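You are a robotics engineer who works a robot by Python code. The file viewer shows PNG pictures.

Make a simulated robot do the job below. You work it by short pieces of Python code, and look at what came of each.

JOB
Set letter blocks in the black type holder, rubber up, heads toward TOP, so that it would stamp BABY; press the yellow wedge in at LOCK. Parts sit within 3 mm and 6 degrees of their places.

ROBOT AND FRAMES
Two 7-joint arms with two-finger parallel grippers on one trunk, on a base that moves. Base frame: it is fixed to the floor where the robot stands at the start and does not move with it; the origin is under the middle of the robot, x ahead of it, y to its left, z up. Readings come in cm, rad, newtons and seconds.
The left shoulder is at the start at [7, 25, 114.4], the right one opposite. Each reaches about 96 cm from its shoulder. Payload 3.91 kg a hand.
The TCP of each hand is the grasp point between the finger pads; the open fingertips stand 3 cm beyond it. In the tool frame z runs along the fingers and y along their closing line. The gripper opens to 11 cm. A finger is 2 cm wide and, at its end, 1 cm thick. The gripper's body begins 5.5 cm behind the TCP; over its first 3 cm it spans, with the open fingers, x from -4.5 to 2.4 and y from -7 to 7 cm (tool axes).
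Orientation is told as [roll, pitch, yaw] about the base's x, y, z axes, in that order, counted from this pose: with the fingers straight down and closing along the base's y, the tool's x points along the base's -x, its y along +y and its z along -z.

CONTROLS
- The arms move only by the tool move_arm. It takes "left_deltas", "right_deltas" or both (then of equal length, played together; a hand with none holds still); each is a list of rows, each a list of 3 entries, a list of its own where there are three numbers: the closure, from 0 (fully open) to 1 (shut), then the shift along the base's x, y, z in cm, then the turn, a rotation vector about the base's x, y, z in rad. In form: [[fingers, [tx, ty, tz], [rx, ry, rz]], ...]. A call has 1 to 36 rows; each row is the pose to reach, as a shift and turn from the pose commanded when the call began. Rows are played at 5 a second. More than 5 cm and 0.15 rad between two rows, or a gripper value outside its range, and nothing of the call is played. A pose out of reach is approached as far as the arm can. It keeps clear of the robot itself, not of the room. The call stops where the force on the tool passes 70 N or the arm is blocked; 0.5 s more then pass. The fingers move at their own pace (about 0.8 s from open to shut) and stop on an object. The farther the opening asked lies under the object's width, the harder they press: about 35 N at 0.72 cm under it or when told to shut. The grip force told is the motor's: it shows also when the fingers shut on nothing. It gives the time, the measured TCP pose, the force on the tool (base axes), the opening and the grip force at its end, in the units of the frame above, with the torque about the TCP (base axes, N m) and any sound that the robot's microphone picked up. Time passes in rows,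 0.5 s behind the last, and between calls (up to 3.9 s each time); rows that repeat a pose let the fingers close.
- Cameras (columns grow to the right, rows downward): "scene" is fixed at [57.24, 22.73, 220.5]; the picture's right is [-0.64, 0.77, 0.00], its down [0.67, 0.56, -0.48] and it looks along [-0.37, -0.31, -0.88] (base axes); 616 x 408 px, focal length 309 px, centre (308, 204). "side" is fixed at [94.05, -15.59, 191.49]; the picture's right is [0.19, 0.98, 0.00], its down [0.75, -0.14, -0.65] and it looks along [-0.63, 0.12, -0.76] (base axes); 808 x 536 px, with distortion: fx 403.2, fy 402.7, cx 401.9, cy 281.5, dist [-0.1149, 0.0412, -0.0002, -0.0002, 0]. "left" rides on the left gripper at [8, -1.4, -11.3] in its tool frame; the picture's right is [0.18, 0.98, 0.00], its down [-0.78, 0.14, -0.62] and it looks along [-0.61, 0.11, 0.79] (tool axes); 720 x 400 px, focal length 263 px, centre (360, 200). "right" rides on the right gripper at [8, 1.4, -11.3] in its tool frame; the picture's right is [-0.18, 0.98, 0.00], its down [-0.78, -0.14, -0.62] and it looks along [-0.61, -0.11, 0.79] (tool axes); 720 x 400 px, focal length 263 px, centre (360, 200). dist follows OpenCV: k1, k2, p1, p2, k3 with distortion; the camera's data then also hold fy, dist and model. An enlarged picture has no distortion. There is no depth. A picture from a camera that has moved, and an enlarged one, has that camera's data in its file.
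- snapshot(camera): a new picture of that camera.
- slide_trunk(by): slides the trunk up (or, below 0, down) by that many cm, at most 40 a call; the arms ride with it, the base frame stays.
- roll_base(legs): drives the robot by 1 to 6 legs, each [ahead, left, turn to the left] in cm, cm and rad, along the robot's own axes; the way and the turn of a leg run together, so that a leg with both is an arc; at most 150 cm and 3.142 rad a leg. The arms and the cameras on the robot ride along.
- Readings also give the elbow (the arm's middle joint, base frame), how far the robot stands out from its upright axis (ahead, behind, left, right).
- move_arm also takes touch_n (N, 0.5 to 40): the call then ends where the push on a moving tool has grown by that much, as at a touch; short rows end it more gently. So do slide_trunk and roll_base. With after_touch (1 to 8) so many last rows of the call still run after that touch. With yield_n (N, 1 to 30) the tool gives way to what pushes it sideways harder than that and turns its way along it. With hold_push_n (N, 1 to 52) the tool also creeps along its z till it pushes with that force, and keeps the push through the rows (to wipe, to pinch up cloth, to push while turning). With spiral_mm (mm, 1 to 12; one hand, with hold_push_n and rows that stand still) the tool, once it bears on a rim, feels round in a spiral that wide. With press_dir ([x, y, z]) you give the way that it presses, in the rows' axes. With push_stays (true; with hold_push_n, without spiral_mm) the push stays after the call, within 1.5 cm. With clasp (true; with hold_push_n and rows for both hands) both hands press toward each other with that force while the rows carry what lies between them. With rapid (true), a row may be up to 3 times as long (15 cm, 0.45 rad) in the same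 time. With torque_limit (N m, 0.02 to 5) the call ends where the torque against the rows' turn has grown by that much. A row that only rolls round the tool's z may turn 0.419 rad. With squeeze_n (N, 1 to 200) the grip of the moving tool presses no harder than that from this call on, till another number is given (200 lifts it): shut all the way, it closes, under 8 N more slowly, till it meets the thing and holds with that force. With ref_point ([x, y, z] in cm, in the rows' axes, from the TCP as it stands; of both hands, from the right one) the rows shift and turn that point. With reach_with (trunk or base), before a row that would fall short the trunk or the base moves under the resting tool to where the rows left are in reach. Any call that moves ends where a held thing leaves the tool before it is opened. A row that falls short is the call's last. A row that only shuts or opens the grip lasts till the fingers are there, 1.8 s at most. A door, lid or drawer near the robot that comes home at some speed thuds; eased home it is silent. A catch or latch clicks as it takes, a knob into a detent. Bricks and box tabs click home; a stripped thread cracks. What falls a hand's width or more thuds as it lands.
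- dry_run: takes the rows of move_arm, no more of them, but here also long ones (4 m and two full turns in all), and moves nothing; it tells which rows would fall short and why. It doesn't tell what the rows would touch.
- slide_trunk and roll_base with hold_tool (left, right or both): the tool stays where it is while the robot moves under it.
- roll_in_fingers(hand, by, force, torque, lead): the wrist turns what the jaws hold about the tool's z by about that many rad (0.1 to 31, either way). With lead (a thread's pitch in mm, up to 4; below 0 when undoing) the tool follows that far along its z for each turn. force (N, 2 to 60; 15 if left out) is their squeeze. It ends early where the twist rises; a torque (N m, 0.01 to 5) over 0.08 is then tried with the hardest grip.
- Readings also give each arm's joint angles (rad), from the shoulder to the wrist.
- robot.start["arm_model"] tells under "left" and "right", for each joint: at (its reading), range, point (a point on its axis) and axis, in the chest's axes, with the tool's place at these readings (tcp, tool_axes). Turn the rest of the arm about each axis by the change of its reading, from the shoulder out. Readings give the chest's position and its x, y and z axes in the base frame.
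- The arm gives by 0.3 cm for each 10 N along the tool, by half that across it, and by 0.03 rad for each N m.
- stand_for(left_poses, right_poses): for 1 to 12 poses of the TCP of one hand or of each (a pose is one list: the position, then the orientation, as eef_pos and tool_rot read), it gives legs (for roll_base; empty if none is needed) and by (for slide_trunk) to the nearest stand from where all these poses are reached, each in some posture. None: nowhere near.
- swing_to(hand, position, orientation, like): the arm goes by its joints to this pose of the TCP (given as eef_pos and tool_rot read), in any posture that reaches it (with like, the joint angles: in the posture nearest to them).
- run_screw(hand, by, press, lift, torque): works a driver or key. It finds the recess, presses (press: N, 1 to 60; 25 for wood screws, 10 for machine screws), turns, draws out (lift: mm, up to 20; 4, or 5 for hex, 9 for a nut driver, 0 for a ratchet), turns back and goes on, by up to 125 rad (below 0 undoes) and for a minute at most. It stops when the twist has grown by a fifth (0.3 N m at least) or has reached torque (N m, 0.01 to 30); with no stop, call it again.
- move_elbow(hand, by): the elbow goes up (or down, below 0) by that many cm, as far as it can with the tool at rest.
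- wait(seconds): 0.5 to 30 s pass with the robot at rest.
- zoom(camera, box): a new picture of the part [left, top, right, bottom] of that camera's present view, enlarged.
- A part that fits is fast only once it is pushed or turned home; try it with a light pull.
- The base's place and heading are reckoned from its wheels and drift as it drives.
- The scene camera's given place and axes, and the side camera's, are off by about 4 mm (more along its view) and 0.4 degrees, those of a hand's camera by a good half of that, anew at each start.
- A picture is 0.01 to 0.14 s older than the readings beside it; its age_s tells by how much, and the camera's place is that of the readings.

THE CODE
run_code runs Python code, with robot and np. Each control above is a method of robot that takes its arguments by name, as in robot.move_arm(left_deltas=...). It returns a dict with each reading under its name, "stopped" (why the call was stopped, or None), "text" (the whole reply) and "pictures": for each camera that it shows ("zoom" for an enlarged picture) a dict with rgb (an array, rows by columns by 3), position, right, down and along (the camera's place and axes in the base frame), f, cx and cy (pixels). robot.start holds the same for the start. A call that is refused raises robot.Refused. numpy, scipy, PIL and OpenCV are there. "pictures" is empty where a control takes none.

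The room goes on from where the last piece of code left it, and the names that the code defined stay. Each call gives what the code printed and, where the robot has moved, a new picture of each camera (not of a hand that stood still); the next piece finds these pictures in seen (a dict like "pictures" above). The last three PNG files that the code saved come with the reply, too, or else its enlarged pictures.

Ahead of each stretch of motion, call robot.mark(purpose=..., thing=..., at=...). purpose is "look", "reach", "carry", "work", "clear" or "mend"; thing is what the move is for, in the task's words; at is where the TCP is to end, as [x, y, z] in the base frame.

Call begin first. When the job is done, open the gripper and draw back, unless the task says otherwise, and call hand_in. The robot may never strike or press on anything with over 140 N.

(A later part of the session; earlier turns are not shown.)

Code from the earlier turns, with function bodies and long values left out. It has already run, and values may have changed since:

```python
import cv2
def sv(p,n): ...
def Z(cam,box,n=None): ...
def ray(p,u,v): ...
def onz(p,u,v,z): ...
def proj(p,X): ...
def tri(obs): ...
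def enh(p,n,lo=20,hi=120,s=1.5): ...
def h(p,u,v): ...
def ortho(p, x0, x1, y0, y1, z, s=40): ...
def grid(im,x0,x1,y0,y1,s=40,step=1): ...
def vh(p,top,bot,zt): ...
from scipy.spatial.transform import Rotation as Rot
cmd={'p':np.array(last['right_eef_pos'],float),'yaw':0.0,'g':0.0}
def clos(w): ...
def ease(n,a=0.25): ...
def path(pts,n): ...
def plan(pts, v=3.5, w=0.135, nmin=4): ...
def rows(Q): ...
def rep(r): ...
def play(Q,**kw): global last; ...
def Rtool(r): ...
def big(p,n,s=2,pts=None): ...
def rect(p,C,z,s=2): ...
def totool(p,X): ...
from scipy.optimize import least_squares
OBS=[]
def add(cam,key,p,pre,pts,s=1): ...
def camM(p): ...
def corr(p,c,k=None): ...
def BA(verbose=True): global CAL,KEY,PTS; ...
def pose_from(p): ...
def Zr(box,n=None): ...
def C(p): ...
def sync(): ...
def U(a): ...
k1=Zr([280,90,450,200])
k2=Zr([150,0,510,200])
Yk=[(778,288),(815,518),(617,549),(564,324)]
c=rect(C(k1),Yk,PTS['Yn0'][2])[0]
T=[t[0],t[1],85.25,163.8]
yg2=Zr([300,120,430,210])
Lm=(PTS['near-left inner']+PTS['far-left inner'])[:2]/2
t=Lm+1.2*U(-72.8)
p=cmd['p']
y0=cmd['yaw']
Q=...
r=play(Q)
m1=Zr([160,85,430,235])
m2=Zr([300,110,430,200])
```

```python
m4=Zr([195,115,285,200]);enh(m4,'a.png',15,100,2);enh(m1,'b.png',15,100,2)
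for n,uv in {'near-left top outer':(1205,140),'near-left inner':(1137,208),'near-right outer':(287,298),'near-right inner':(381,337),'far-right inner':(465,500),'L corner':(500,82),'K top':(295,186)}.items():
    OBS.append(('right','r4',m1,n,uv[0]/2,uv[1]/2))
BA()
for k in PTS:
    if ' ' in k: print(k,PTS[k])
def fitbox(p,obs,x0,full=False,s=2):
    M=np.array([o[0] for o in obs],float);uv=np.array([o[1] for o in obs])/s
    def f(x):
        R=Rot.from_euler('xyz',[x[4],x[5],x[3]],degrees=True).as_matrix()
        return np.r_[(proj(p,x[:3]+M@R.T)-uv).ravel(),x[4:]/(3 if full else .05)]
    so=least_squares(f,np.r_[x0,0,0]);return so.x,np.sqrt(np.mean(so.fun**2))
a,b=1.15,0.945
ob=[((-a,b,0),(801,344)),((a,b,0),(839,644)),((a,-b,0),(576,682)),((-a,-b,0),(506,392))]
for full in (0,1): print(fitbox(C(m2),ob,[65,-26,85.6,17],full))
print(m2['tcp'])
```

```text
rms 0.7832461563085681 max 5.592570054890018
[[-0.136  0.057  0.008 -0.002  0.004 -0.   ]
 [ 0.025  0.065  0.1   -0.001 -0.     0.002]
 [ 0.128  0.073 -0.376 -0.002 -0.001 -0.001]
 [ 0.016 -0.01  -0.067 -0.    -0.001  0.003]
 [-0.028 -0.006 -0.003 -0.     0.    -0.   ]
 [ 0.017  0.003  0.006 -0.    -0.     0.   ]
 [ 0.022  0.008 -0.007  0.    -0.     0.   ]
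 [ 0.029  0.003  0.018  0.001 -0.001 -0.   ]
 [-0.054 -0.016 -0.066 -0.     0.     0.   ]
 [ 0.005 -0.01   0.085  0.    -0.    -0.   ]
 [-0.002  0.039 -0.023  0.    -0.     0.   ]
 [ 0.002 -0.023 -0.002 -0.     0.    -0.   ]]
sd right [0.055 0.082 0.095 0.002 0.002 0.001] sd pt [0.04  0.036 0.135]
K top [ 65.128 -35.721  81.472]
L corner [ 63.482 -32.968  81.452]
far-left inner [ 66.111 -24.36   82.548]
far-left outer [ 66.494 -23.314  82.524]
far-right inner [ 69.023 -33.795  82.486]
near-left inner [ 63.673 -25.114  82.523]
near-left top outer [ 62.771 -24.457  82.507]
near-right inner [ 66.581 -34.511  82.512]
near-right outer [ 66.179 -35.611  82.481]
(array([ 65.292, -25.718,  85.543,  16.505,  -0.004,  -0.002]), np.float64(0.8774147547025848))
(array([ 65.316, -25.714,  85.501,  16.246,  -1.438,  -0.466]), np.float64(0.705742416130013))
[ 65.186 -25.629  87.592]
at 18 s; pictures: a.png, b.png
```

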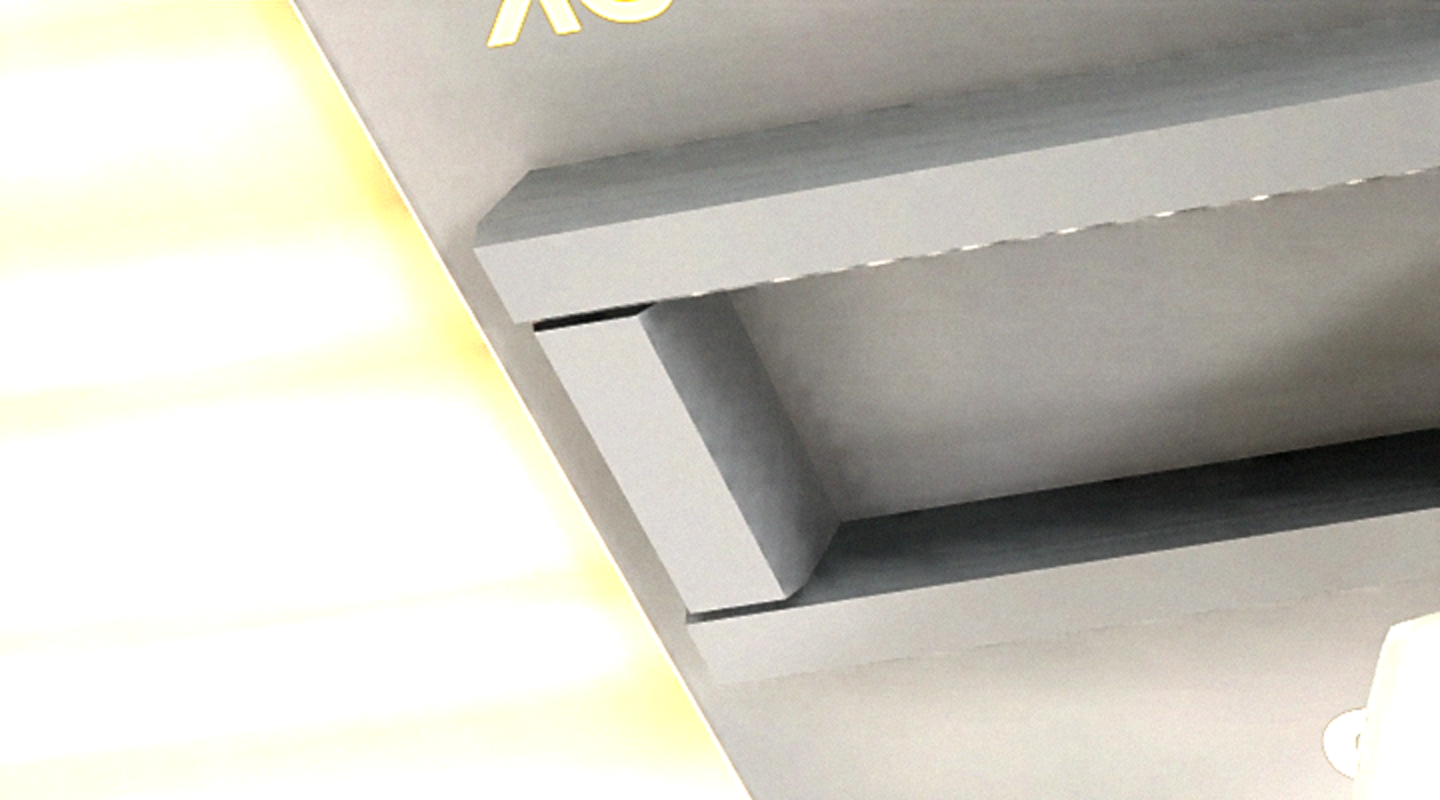

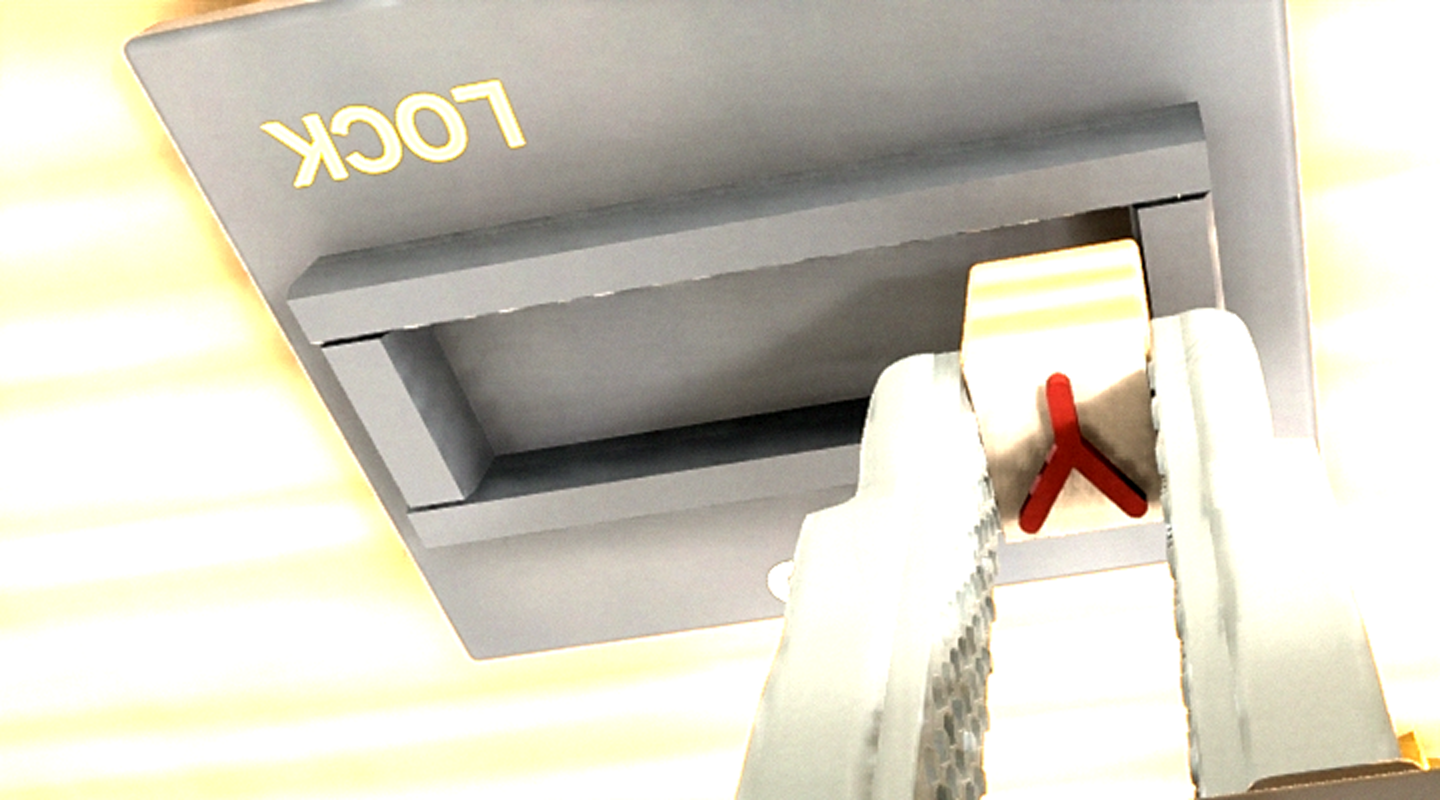

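```python
IN=np.array([PTS[k] for k in ('near-left inner','far-left inner','far-right inner','near-right inner')])
HC=IN.mean(0);e=IN[3]+IN[2]-IN[0]-IN[1];HA=np.rad2deg(np.arctan2(e[1],e[0]))+90;print(HC,HA)
def toH(X,hc=None,ha=None):
    hc=HC if hc is None else hc;ha=HA if ha is None else ha
    d=np.asarray(X)[:3]-hc;return np.array([d[:2]@U(ha),d[:2]@U(ha-90),d[2]])   # (toward TOP, toward LOCK, up from wall top)
def fromH(a,s): return HC[:2]+a*U(HA)+s*U(HA-90)
for k in PTS:
    if ' ' in k: print(k,toH(PTS[k]))
for n,p,uv,z in [('floor corner',m4,(841,521),-1.2),('floor corner',m4,(841,521),-1.1),('far top edge',m4,(1200,543),0),('near top edge',m4,(1200,208),0),('near top edge L',m2,(780,121),0),('left inner',m2,(796,127),0),('base outer L',m1,(1196,102),-1.2),('base outer R',m4,(529,171),-1.2),('NR',m4,(640,315),0),('FR',m4,(785,600),0)]:
    print(n,toH(onz(C(p),uv[0]/2,uv[1]/2,HC[2]+z)))
x,_=fitbox(C(m2),ob,[65,-26,85.6,17]);print('Y',toH(x),x[3])
for dz in (2.4,2.5): print([toH(onz(C(m2),u/2,v/2,x[2]-dz)) for u,v in [(515,221),(792,175)]])
```

```text
[ 66.347 -29.445  82.517] 17.175146971737306
K top [-3.017  5.636 -1.045]
L corner [-3.778  2.52  -1.066]
far-left inner [ 1.276 -4.928  0.031]
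far-left outer [ 1.951 -5.814  0.007]
far-right inner [ 1.272  4.946 -0.031]
near-left inner [-1.276 -4.928  0.006]
near-left top outer [-1.944 -5.821 -0.01 ]
near-right inner [-1.272  4.91  -0.006]
near-right outer [-1.981  5.841 -0.036]
floor corner [ 1.289  4.873 -1.2  ]
floor corner [ 1.237  4.816 -1.1  ]
far top edge [1.34  1.518 0.   ]
near top edge [-1.329  0.586  0.   ]
near top edge L [-1.306 -4.859  0.   ]
left inner [-1.241 -4.967  0.   ]
base outer L [-1.997 -5.844 -1.2  ]
base outer R [-2.019  5.888 -1.2  ]
NR [-1.248  4.888  0.   ]
FR [1.27  4.929 0.   ]
Y [ 0.092 -3.872  3.025] 16.505234721322918
[array([-1.156, -2.889,  0.625]), array([-1.151, -4.899,  0.625])]
[array([-1.114, -2.874,  0.525]), array([-1.108, -4.897,  0.525])]
at 18 s; pictures: none, as the robot has not moved
```

```python
sync()
t=cmd['p'][:2]-0.06*U(HA)+0.07*U(HA-90);yw=cmd['yaw']+0.5;z0=cmd['p'][2]
robot.mark(purpose='carry',thing='letter block Y',at=[t[0],t[1],z0-1.8])
Q=[[t[0],t[1],z0-d,yw,0] for d in (0.25,0.6,1.0,1.35,1.6,1.8,1.95,2.05)]
r=play(Q,touch_n=3);print(r['text'][:300])
m5=Zr([300,110,430,200]);big(m5,'a.png');print(m5['tcp'])
```

```text
sync [ 65.186 -25.629  87.592] [-0.115  0.076 17.337] was [ 65.252 -25.929  87.6  ] 17.2
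t 19.8 stop stopped in row 5 (right hand): the force on the tool changed by as much as was asked; the commanded pose now lies on the row's line, as far along as the tool got pos [65.1, -25.75, 86.66] rot [-0.17  0.   17.19] F [1.0, -0.3, 0.6] M [0.02, -0.02, -0.01] w 1.93 gf 13.0
time: 19.8
left_eef_pos: [51.94, 39.78, 111.45]
left_tool_rot: [-0.001, 0.003, -0.001]
left_force: [-0.1, -0.5, -0.4]
left_moment: [0.02, 0.02, 0.0]
left_width: 10.98
left_finger_force: 0.0
left_joint angles: [1.965, 1.178, -1.618, 1.848, -1.335, 1.831, -2.443]
left_elbow: [22.9, 61.12, 120.5]
right
[ 65.234 -25.749  86.612]
at 20 s; pictures: scene, right, side, a.png
```

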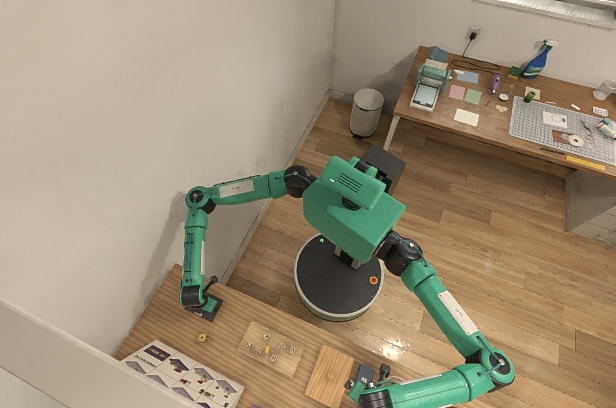

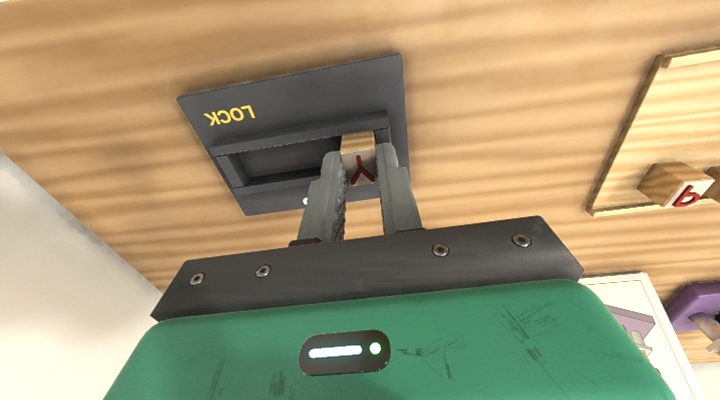

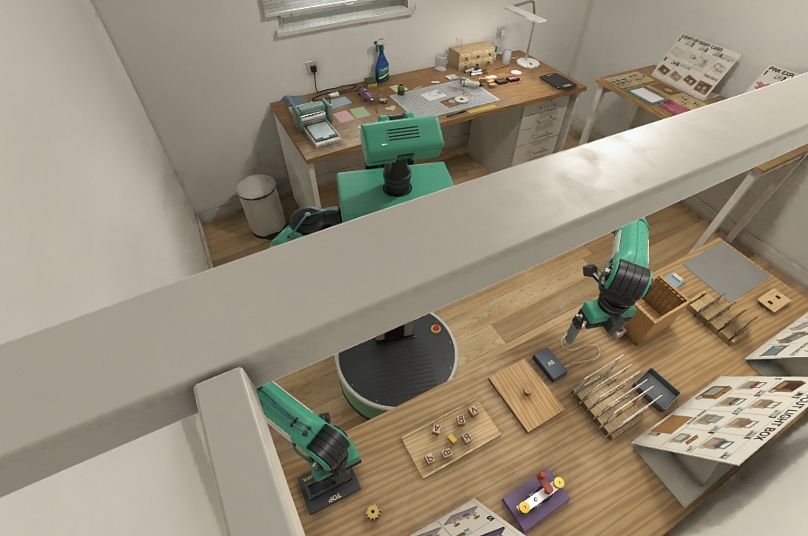

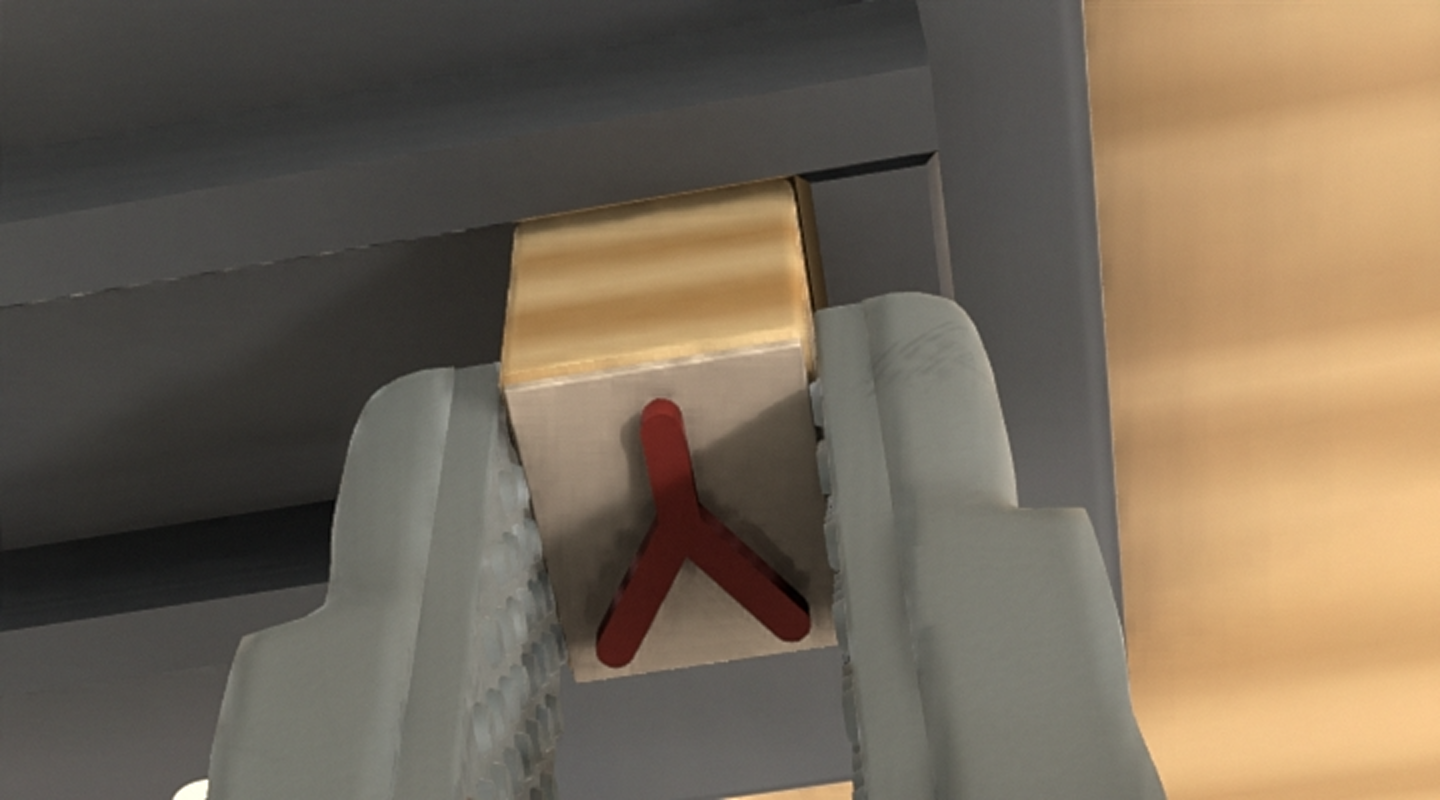

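```python
m6=Zr([160,85,430,235]);enh(m6,'a.png',15,100,2)
def lock_shift(p,ref,bx=(61.5,66.5,-37,-32),z=81.46,s=60):
    # shift of the LOCK print in a top-down view against a reference picture
    A=[ortho(C(q),*bx,z,s).astype(np.float32) for q in (ref,p)]
    A=[cv2.GaussianBlur(np.clip(a[...,0]-a[...,2]-30,0,100),(0,0),1.5) for a in A]
    (dx,dy),_=cv2.phaseCorrelate(A[0],A[1]);return np.array([-dy/s,-dx/s])
print(lock_shift(m6,m1))
x,_=fitbox(C(m5),ob,[65,-26,85.6,17]);print('Y',toH(x),x[3])
for n,p,uv,z in [('near top edge',m5,(500,225),0),('left inner',m5,(809,183),0),('far top edge',m5,(200,601),0),('near top edge',m2,(500,166),0),('left inner',m2,(796,127),0),('far top edge',m2,(200,538),0)]:
    print(n,toH(onz(C(p),uv[0]/2,uv[1]/2,HC[2]+z)))
```

```text
[ 0.037 -0.02 ]
Y [ 0.103 -3.746  2.045] 16.42722542129484
near top edge [-1.289 -2.71   0.   ]
left inner [-1.212 -4.893  0.   ]
far top edge [1.366 0.307 0.   ]
near top edge [-1.328 -2.78   0.   ]
left inner [-1.241 -4.967  0.   ]
far top edge [1.361 0.345 0.   ]
at 20 s; pictures: a.png
```

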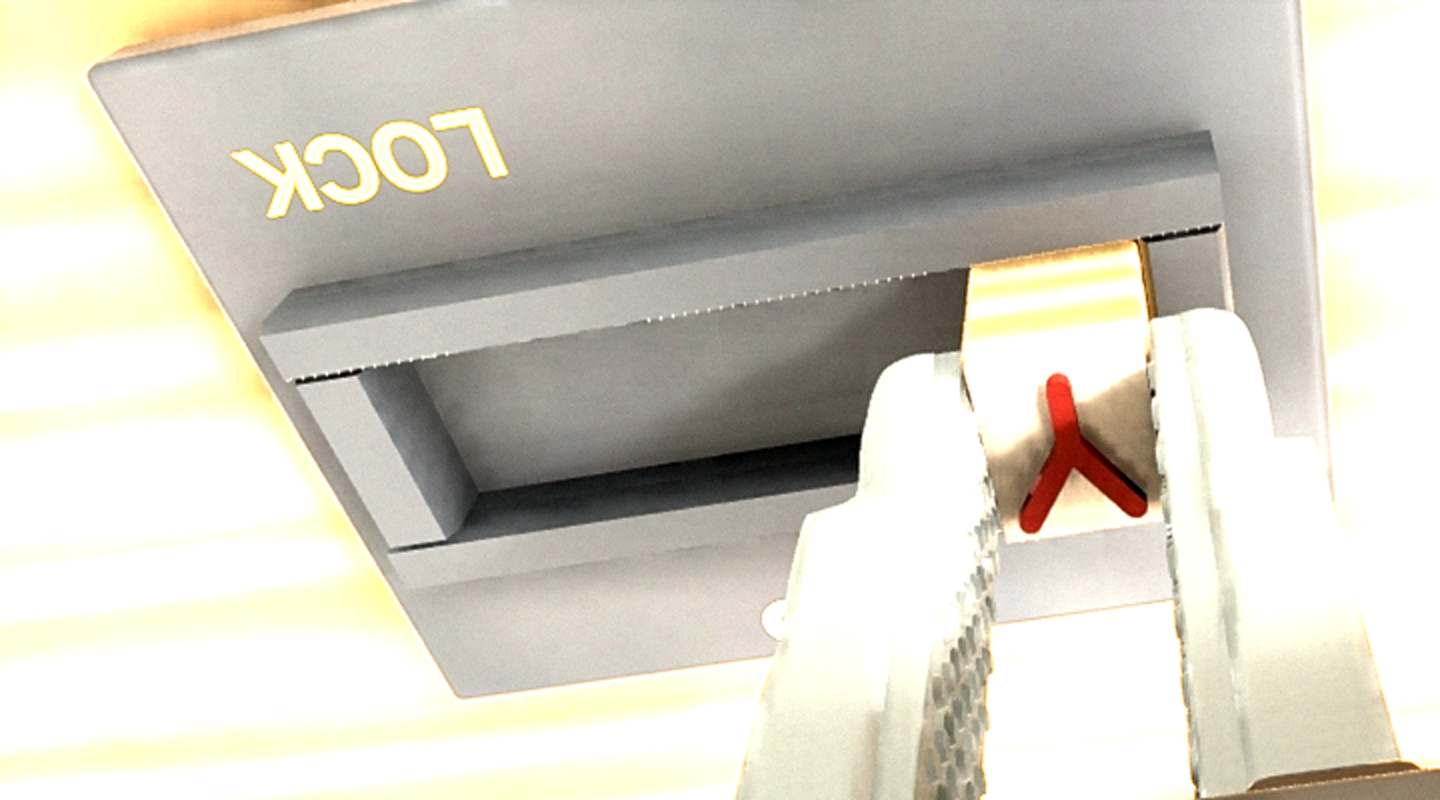

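```python
sync()
t=cmd['p'][:2]-0.04*U(HA);yw=cmd['yaw']+0.3;z0=cmd['p'][2]
Q=[[t[0],t[1],z0-d,yw,0] for d in (0.25,0.55,0.8,0.95,1.05)]
r=play(Q,touch_n=6)
m5=Zr([300,110,430,200]);big(m5,'a.png');print(m5['tcp'])
```

```text
sync [ 65.234 -25.749  86.612] [-0.025  0.062 17.278] was [ 65.1  -25.75  86.66] 17.337245413972123
t 21.1 stop None pos [65.24, -25.82, 85.79] rot [ 0.11 -0.11 17.59] F [1.3, 1.8, 4.8] M [0.12, -0.08, -0.02] w 1.93 gf 12.6
[ 65.293 -25.75   85.82 ]
at 21 s; pictures: scene, right, side, a.png
```

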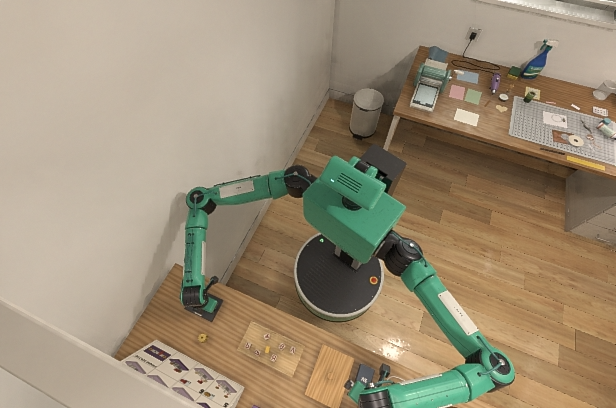

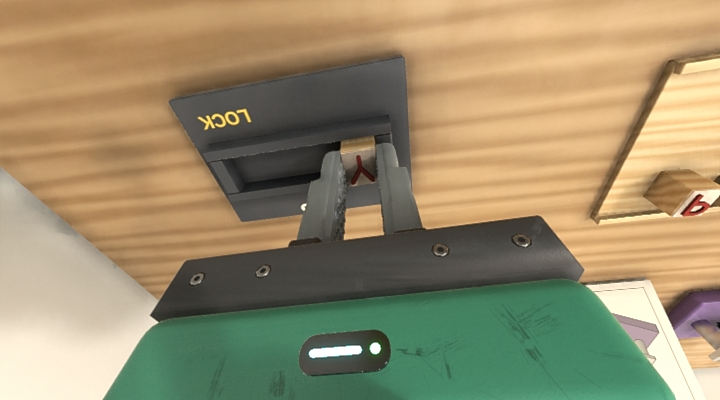

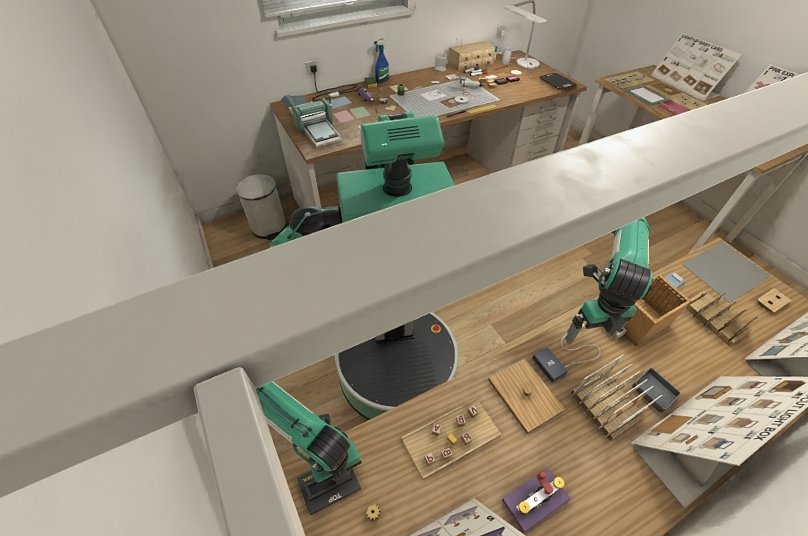

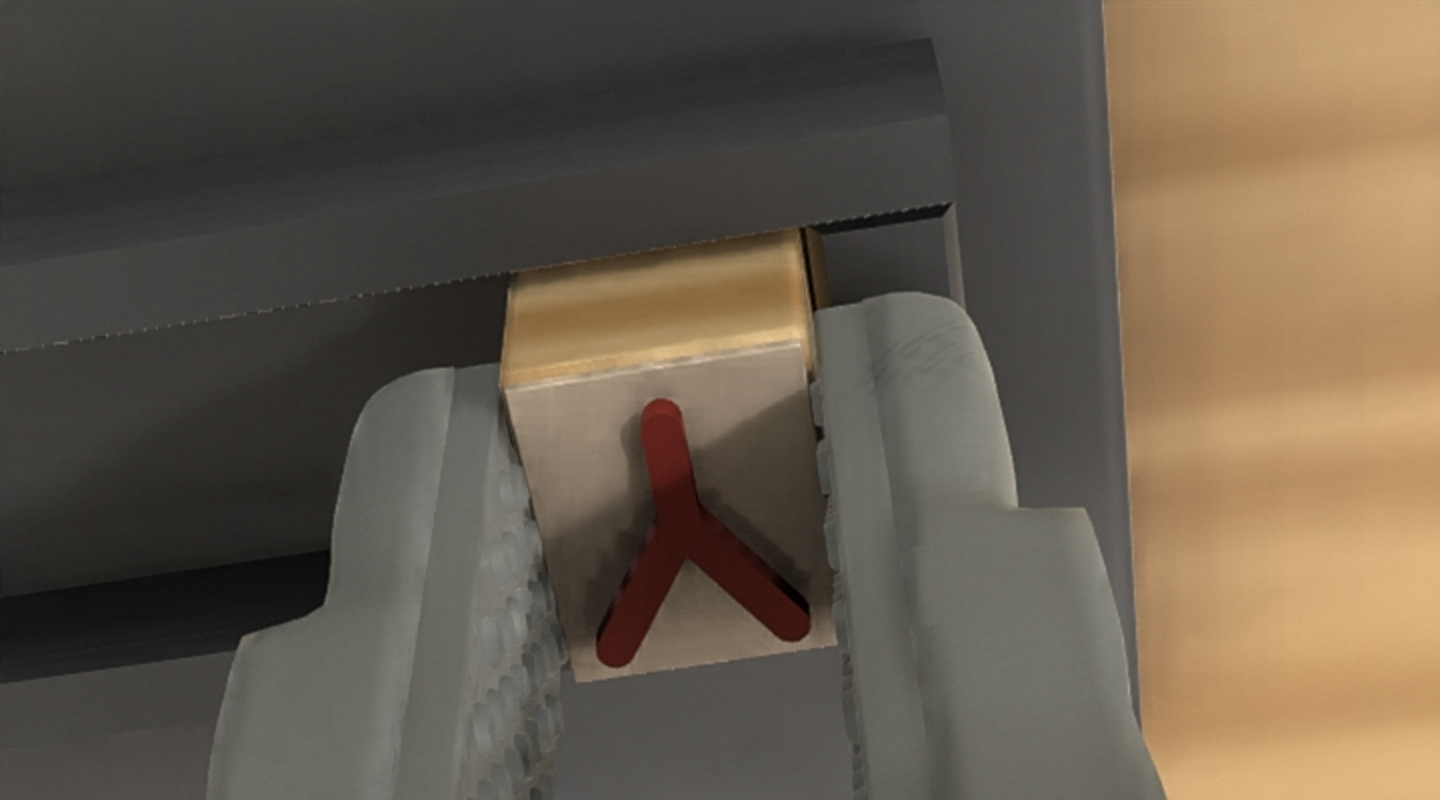

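```python
B1=np.mean([PTS['B%d'%i] for i in range(4)],0);print(B1)
p=cmd['p'].copy();y0=cmd['yaw']
robot.mark(purpose='clear',thing='letter block Y',at=[p[0],p[1],89])
play([[p[0],p[1],p[2]+0.12,y0,3.6],[p[0],p[1],p[2]+0.3,y0,3.6]])
t=B1[:2]+0.25*U(89.4)
Q=plan([[p[0],p[1],89.5,y0,3.6],[p[0],p[1],92.5,y0+4,3.6],[61,-9,94,55,3.6],[t[0],t[1],92,87,3.6],[t[0],t[1],87.6,89.4,3.6]],v=3.2)
print(len(Q),Q[:5],robot.dry_run(right_deltas=rows(Q))['text'])
robot.mark(purpose='reach',thing='first letter block B',at=[t[0],t[1],85.3])
r=play(Q)
b1=Zr([280,90,450,200]);big(b1,'a.png')
s1=Z('side',[295,452,365,516],'b.png')
b1w=Zr([150,0,510,110],'c.png')
```

```text
[56.835  8.168 83.272]
t 21.7 stop None pos [65.01, -25.85, 85.71] rot [ 0.11  0.   17.59] F [1.1, 0.0, 0.2] M [0.03, 0.0, -0.04] w 3.61 gf 0.1
17 [[ 65.196 -25.761  86.434  17.591   3.6  ]
 [ 65.196 -25.761  88.073  17.806   3.6  ]
 [ 65.196 -25.761  90.557  19.076   3.6  ]
 [ 64.698 -23.769  92.284  25.024   3.6  ]
 [ 63.955 -20.804  92.864  31.356   3.6  ]] every row is in reach
t 25.5 stop None pos [56.72, 8.5, 87.56] rot [ 0.23  0.23 89.61] F [0.1, 0.1, -0.2] M [0.0, 0.01, -0.01] w 3.61 gf 0.0
at 26 s; pictures: scene, right, side, a.png, b.png, c.png
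```

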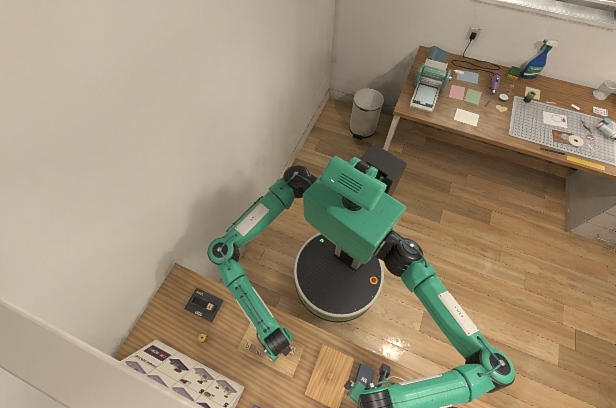

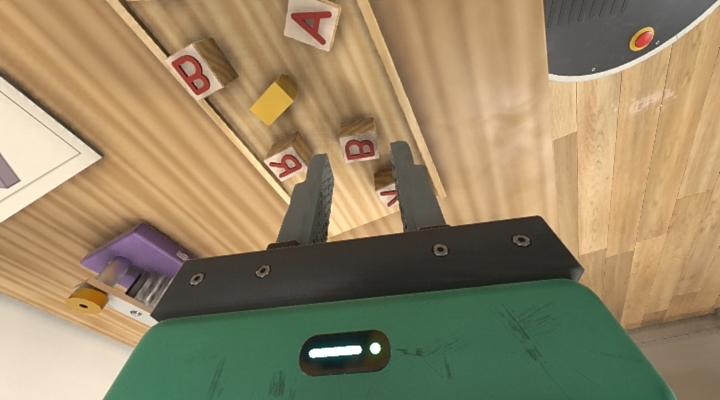

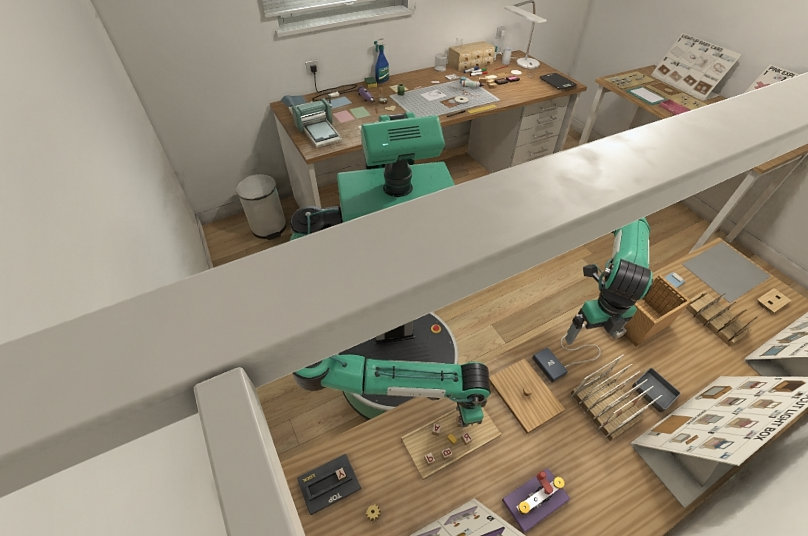

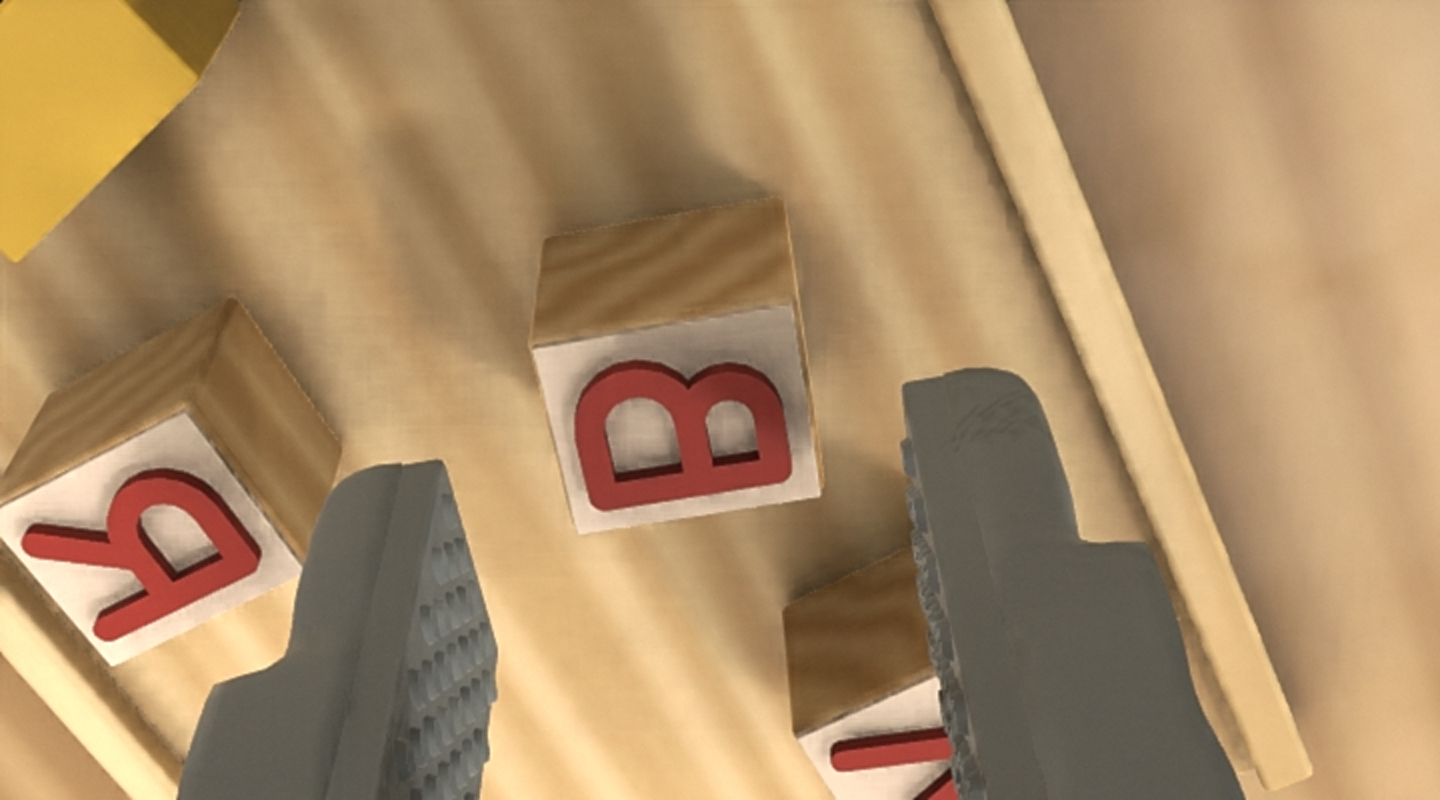

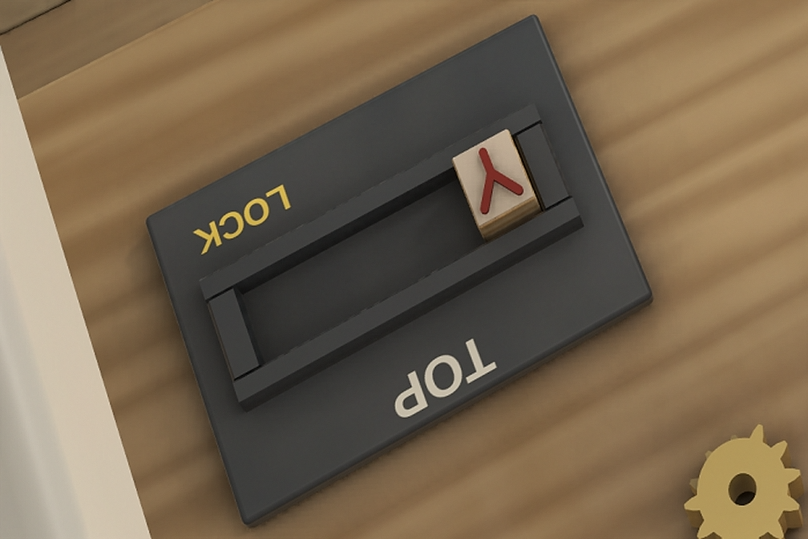

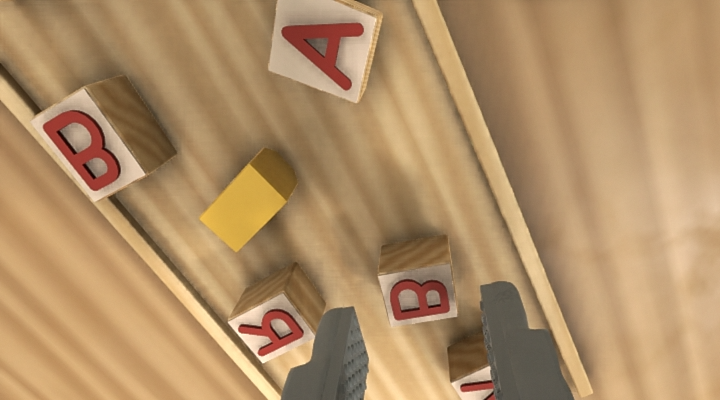

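```python
wz=Zr([235,65,315,130]);big(wz,'b.png')
Bk=[(533,348),(790,305),(819,496),(579,535)]
c,_,an=rect(C(b1),Bk,83.25);print(c,_,an,totool(b1,c))
sync()
t=c[:2]+0.25*U(89.4)
T=[t[0],t[1],85.25,89.4]
assert np.linalg.norm(t-cmd['p'][:2])<0.5
Q=plan([T[:2]+[86.8,T[3],3.6],T+[3.2]],v=0.9)
r=play(np.vstack([Q,[T+[0]]]),squeeze_n=14)
bg=Zr([300,110,430,200]);big(bg,'a.png');print(bg['tcp'])
```

```text
[56.94  8.23 83.25] [2.263 1.883 2.257 1.898] [179.3  89.5  -0.3 -90.3] [ 0.155 -0.132  4.228]
sync [56.82   8.401 87.478] [ 0.151  0.206 89.642] was [56.838  8.418 87.6  ] 89.4
t 27.6 stop None pos [56.83, 8.45, 85.17] rot [ 0.11  0.11 89.5 ] F [-0.4, 0.7, -0.3] M [0.02, -0.03, 0.02] w 2.32 gf 13.1
[56.907  8.44  85.254]
at 28 s; pictures: scene, right, side, b.png, a.png
```

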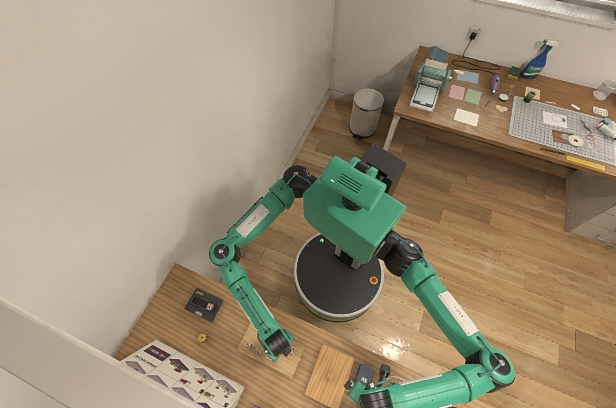

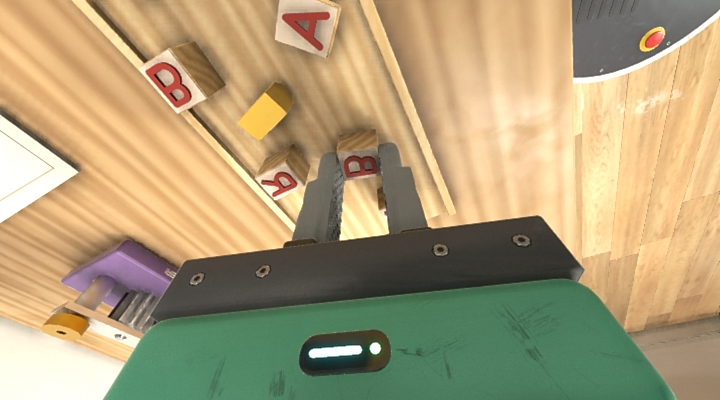

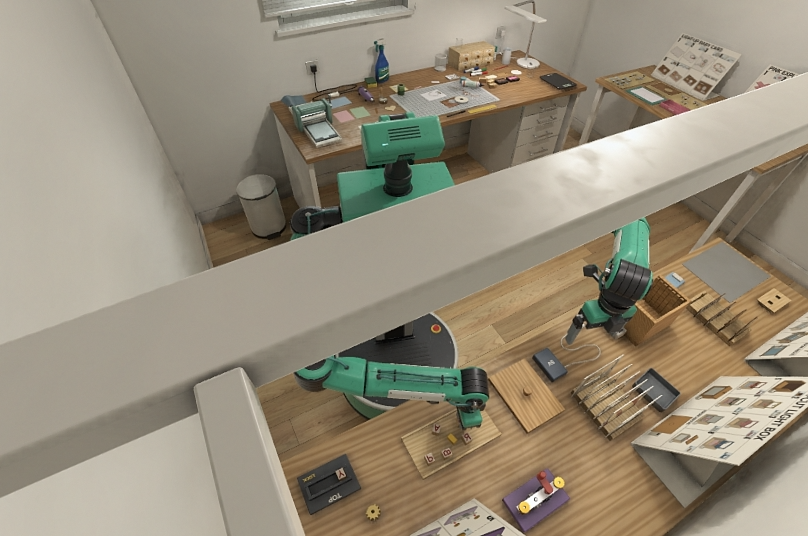

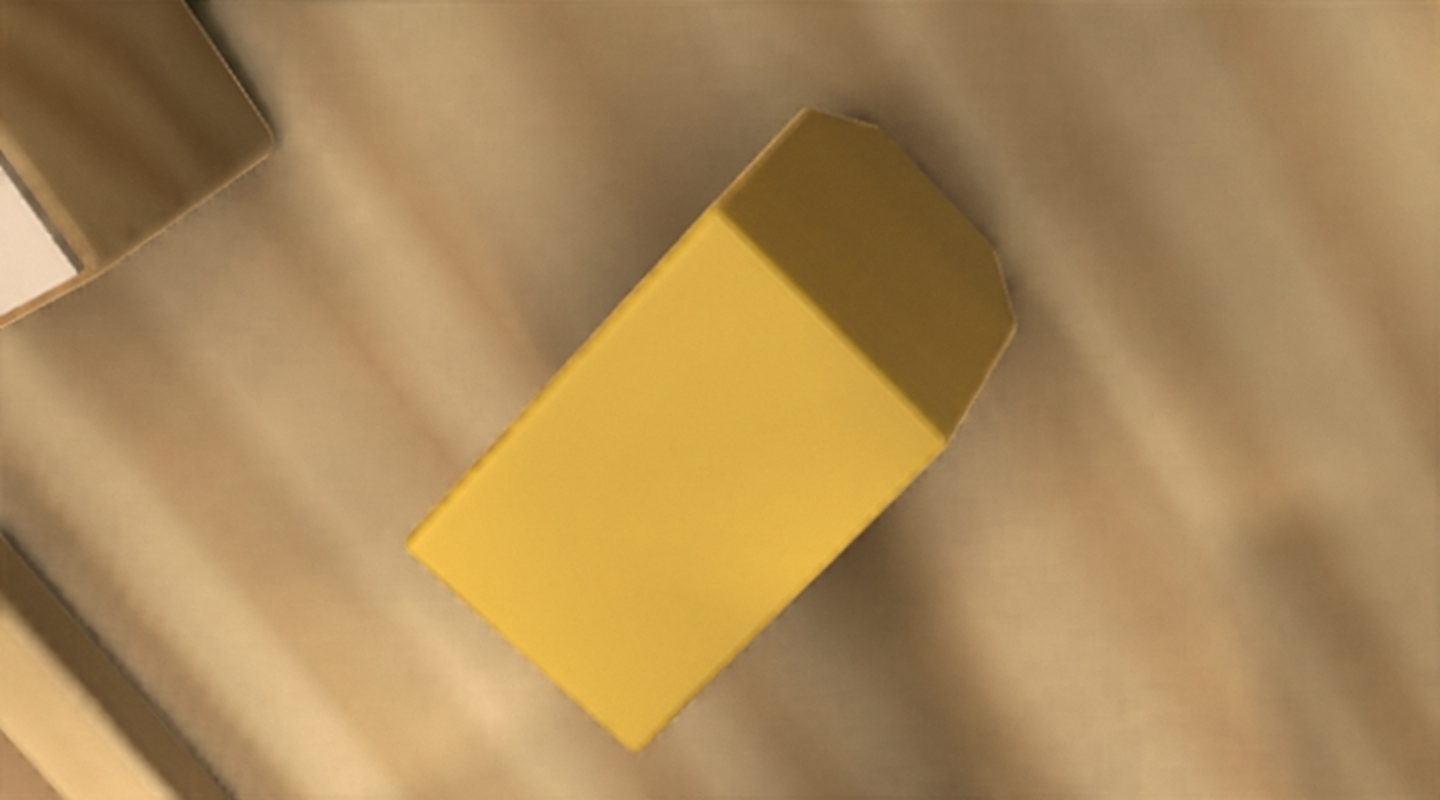

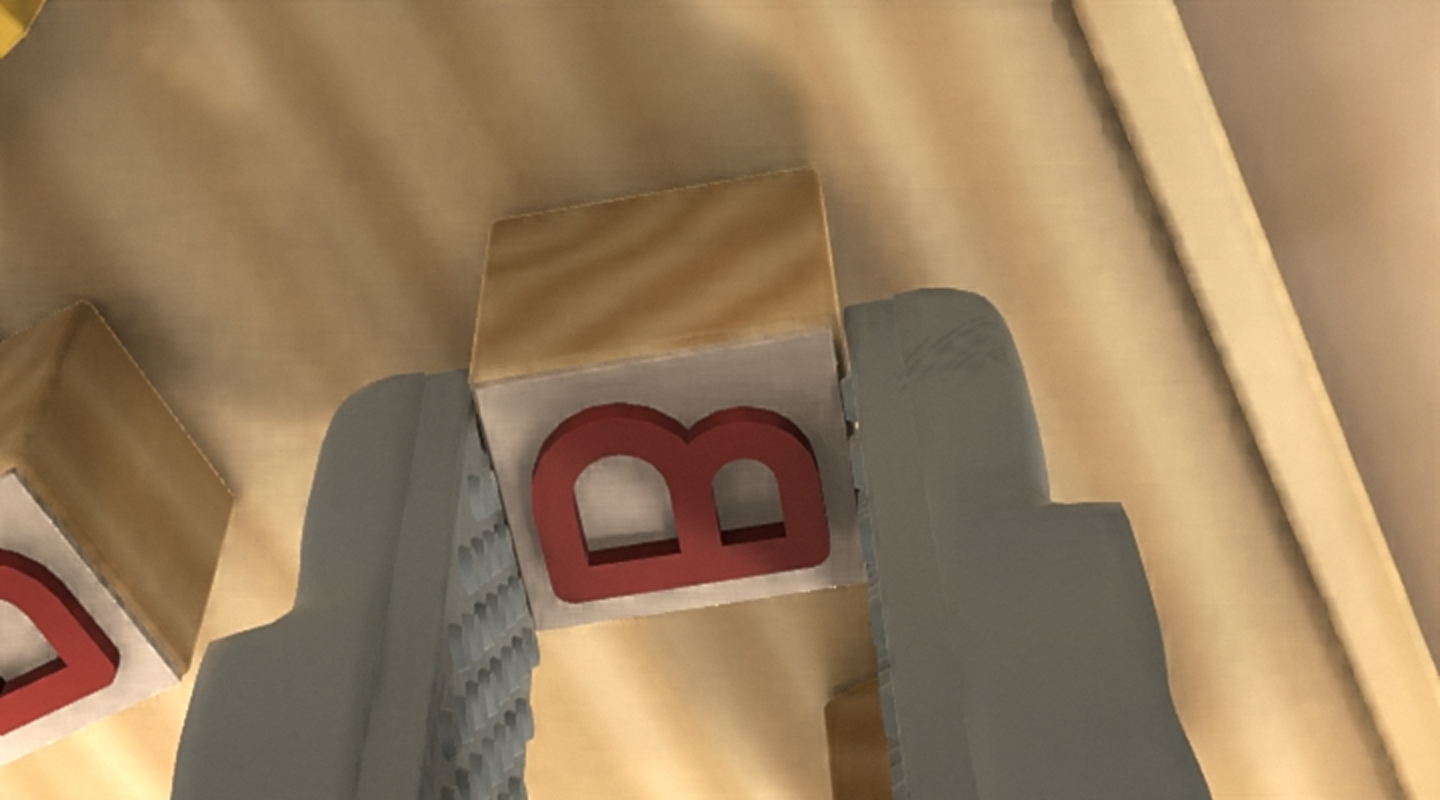

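```python
t=fromH(0,-1.75+0.25+0.5);p=cmd['p'].copy();y0=cmd['yaw'];yw=HA-90
Q=plan([[p[0],p[1],89.0,y0,0],[p[0],p[1],92.5,y0-6,0],[61,-9,94,(y0+yw)/2,0],[t[0],t[1],93,yw+5,0],[t[0],t[1],90,yw,0],[t[0],t[1],87.6,yw,0]],v=2.6)
print(t,len(Q),Q[-5:],robot.dry_run(right_deltas=rows(Q))['text'])
robot.mark(purpose='carry',thing='first letter block B',at=[*fromH(0,-1.5),85.8])
r=play(Q);print(r['right_elbow'],r['stands out'],r['right_joint angles'])
n1=Zr([230,50,500,250]);enh(n1,'a.png',15,160,2)
n2=Zr([280,80,450,200]);big(n2,'b.png')
n3=Z('side',[295,452,365,516],'c.png')
```

```text
[ 66.052 -28.489] 30 [[ 66.048 -28.477  91.604 -70.106   0.   ]
 [ 66.052 -28.489  89.912 -72.108   0.   ]
 [ 66.052 -28.489  88.646 -72.695   0.   ]
 [ 66.052 -28.489  87.865 -72.817   0.   ]
 [ 66.052 -28.489  87.6   -72.825   0.   ]] every row is in reach
t 34.1 stop None pos [65.85, -28.4, 87.71] rot [  0.06   0.17 -72.71] F [-0.5, -0.3, 0.1] M [0.02, 0.02, -0.01] w 2.3 gf 12.8
[36.96, -51.47, 110.87] [72.0, 29.0, 68.6, 58.9] [1.456, 0.775, -1.58, 1.501, 1.496, -1.47, 1.998]
at 34 s; pictures: scene, right, side, a.png, b.png, c.png
```

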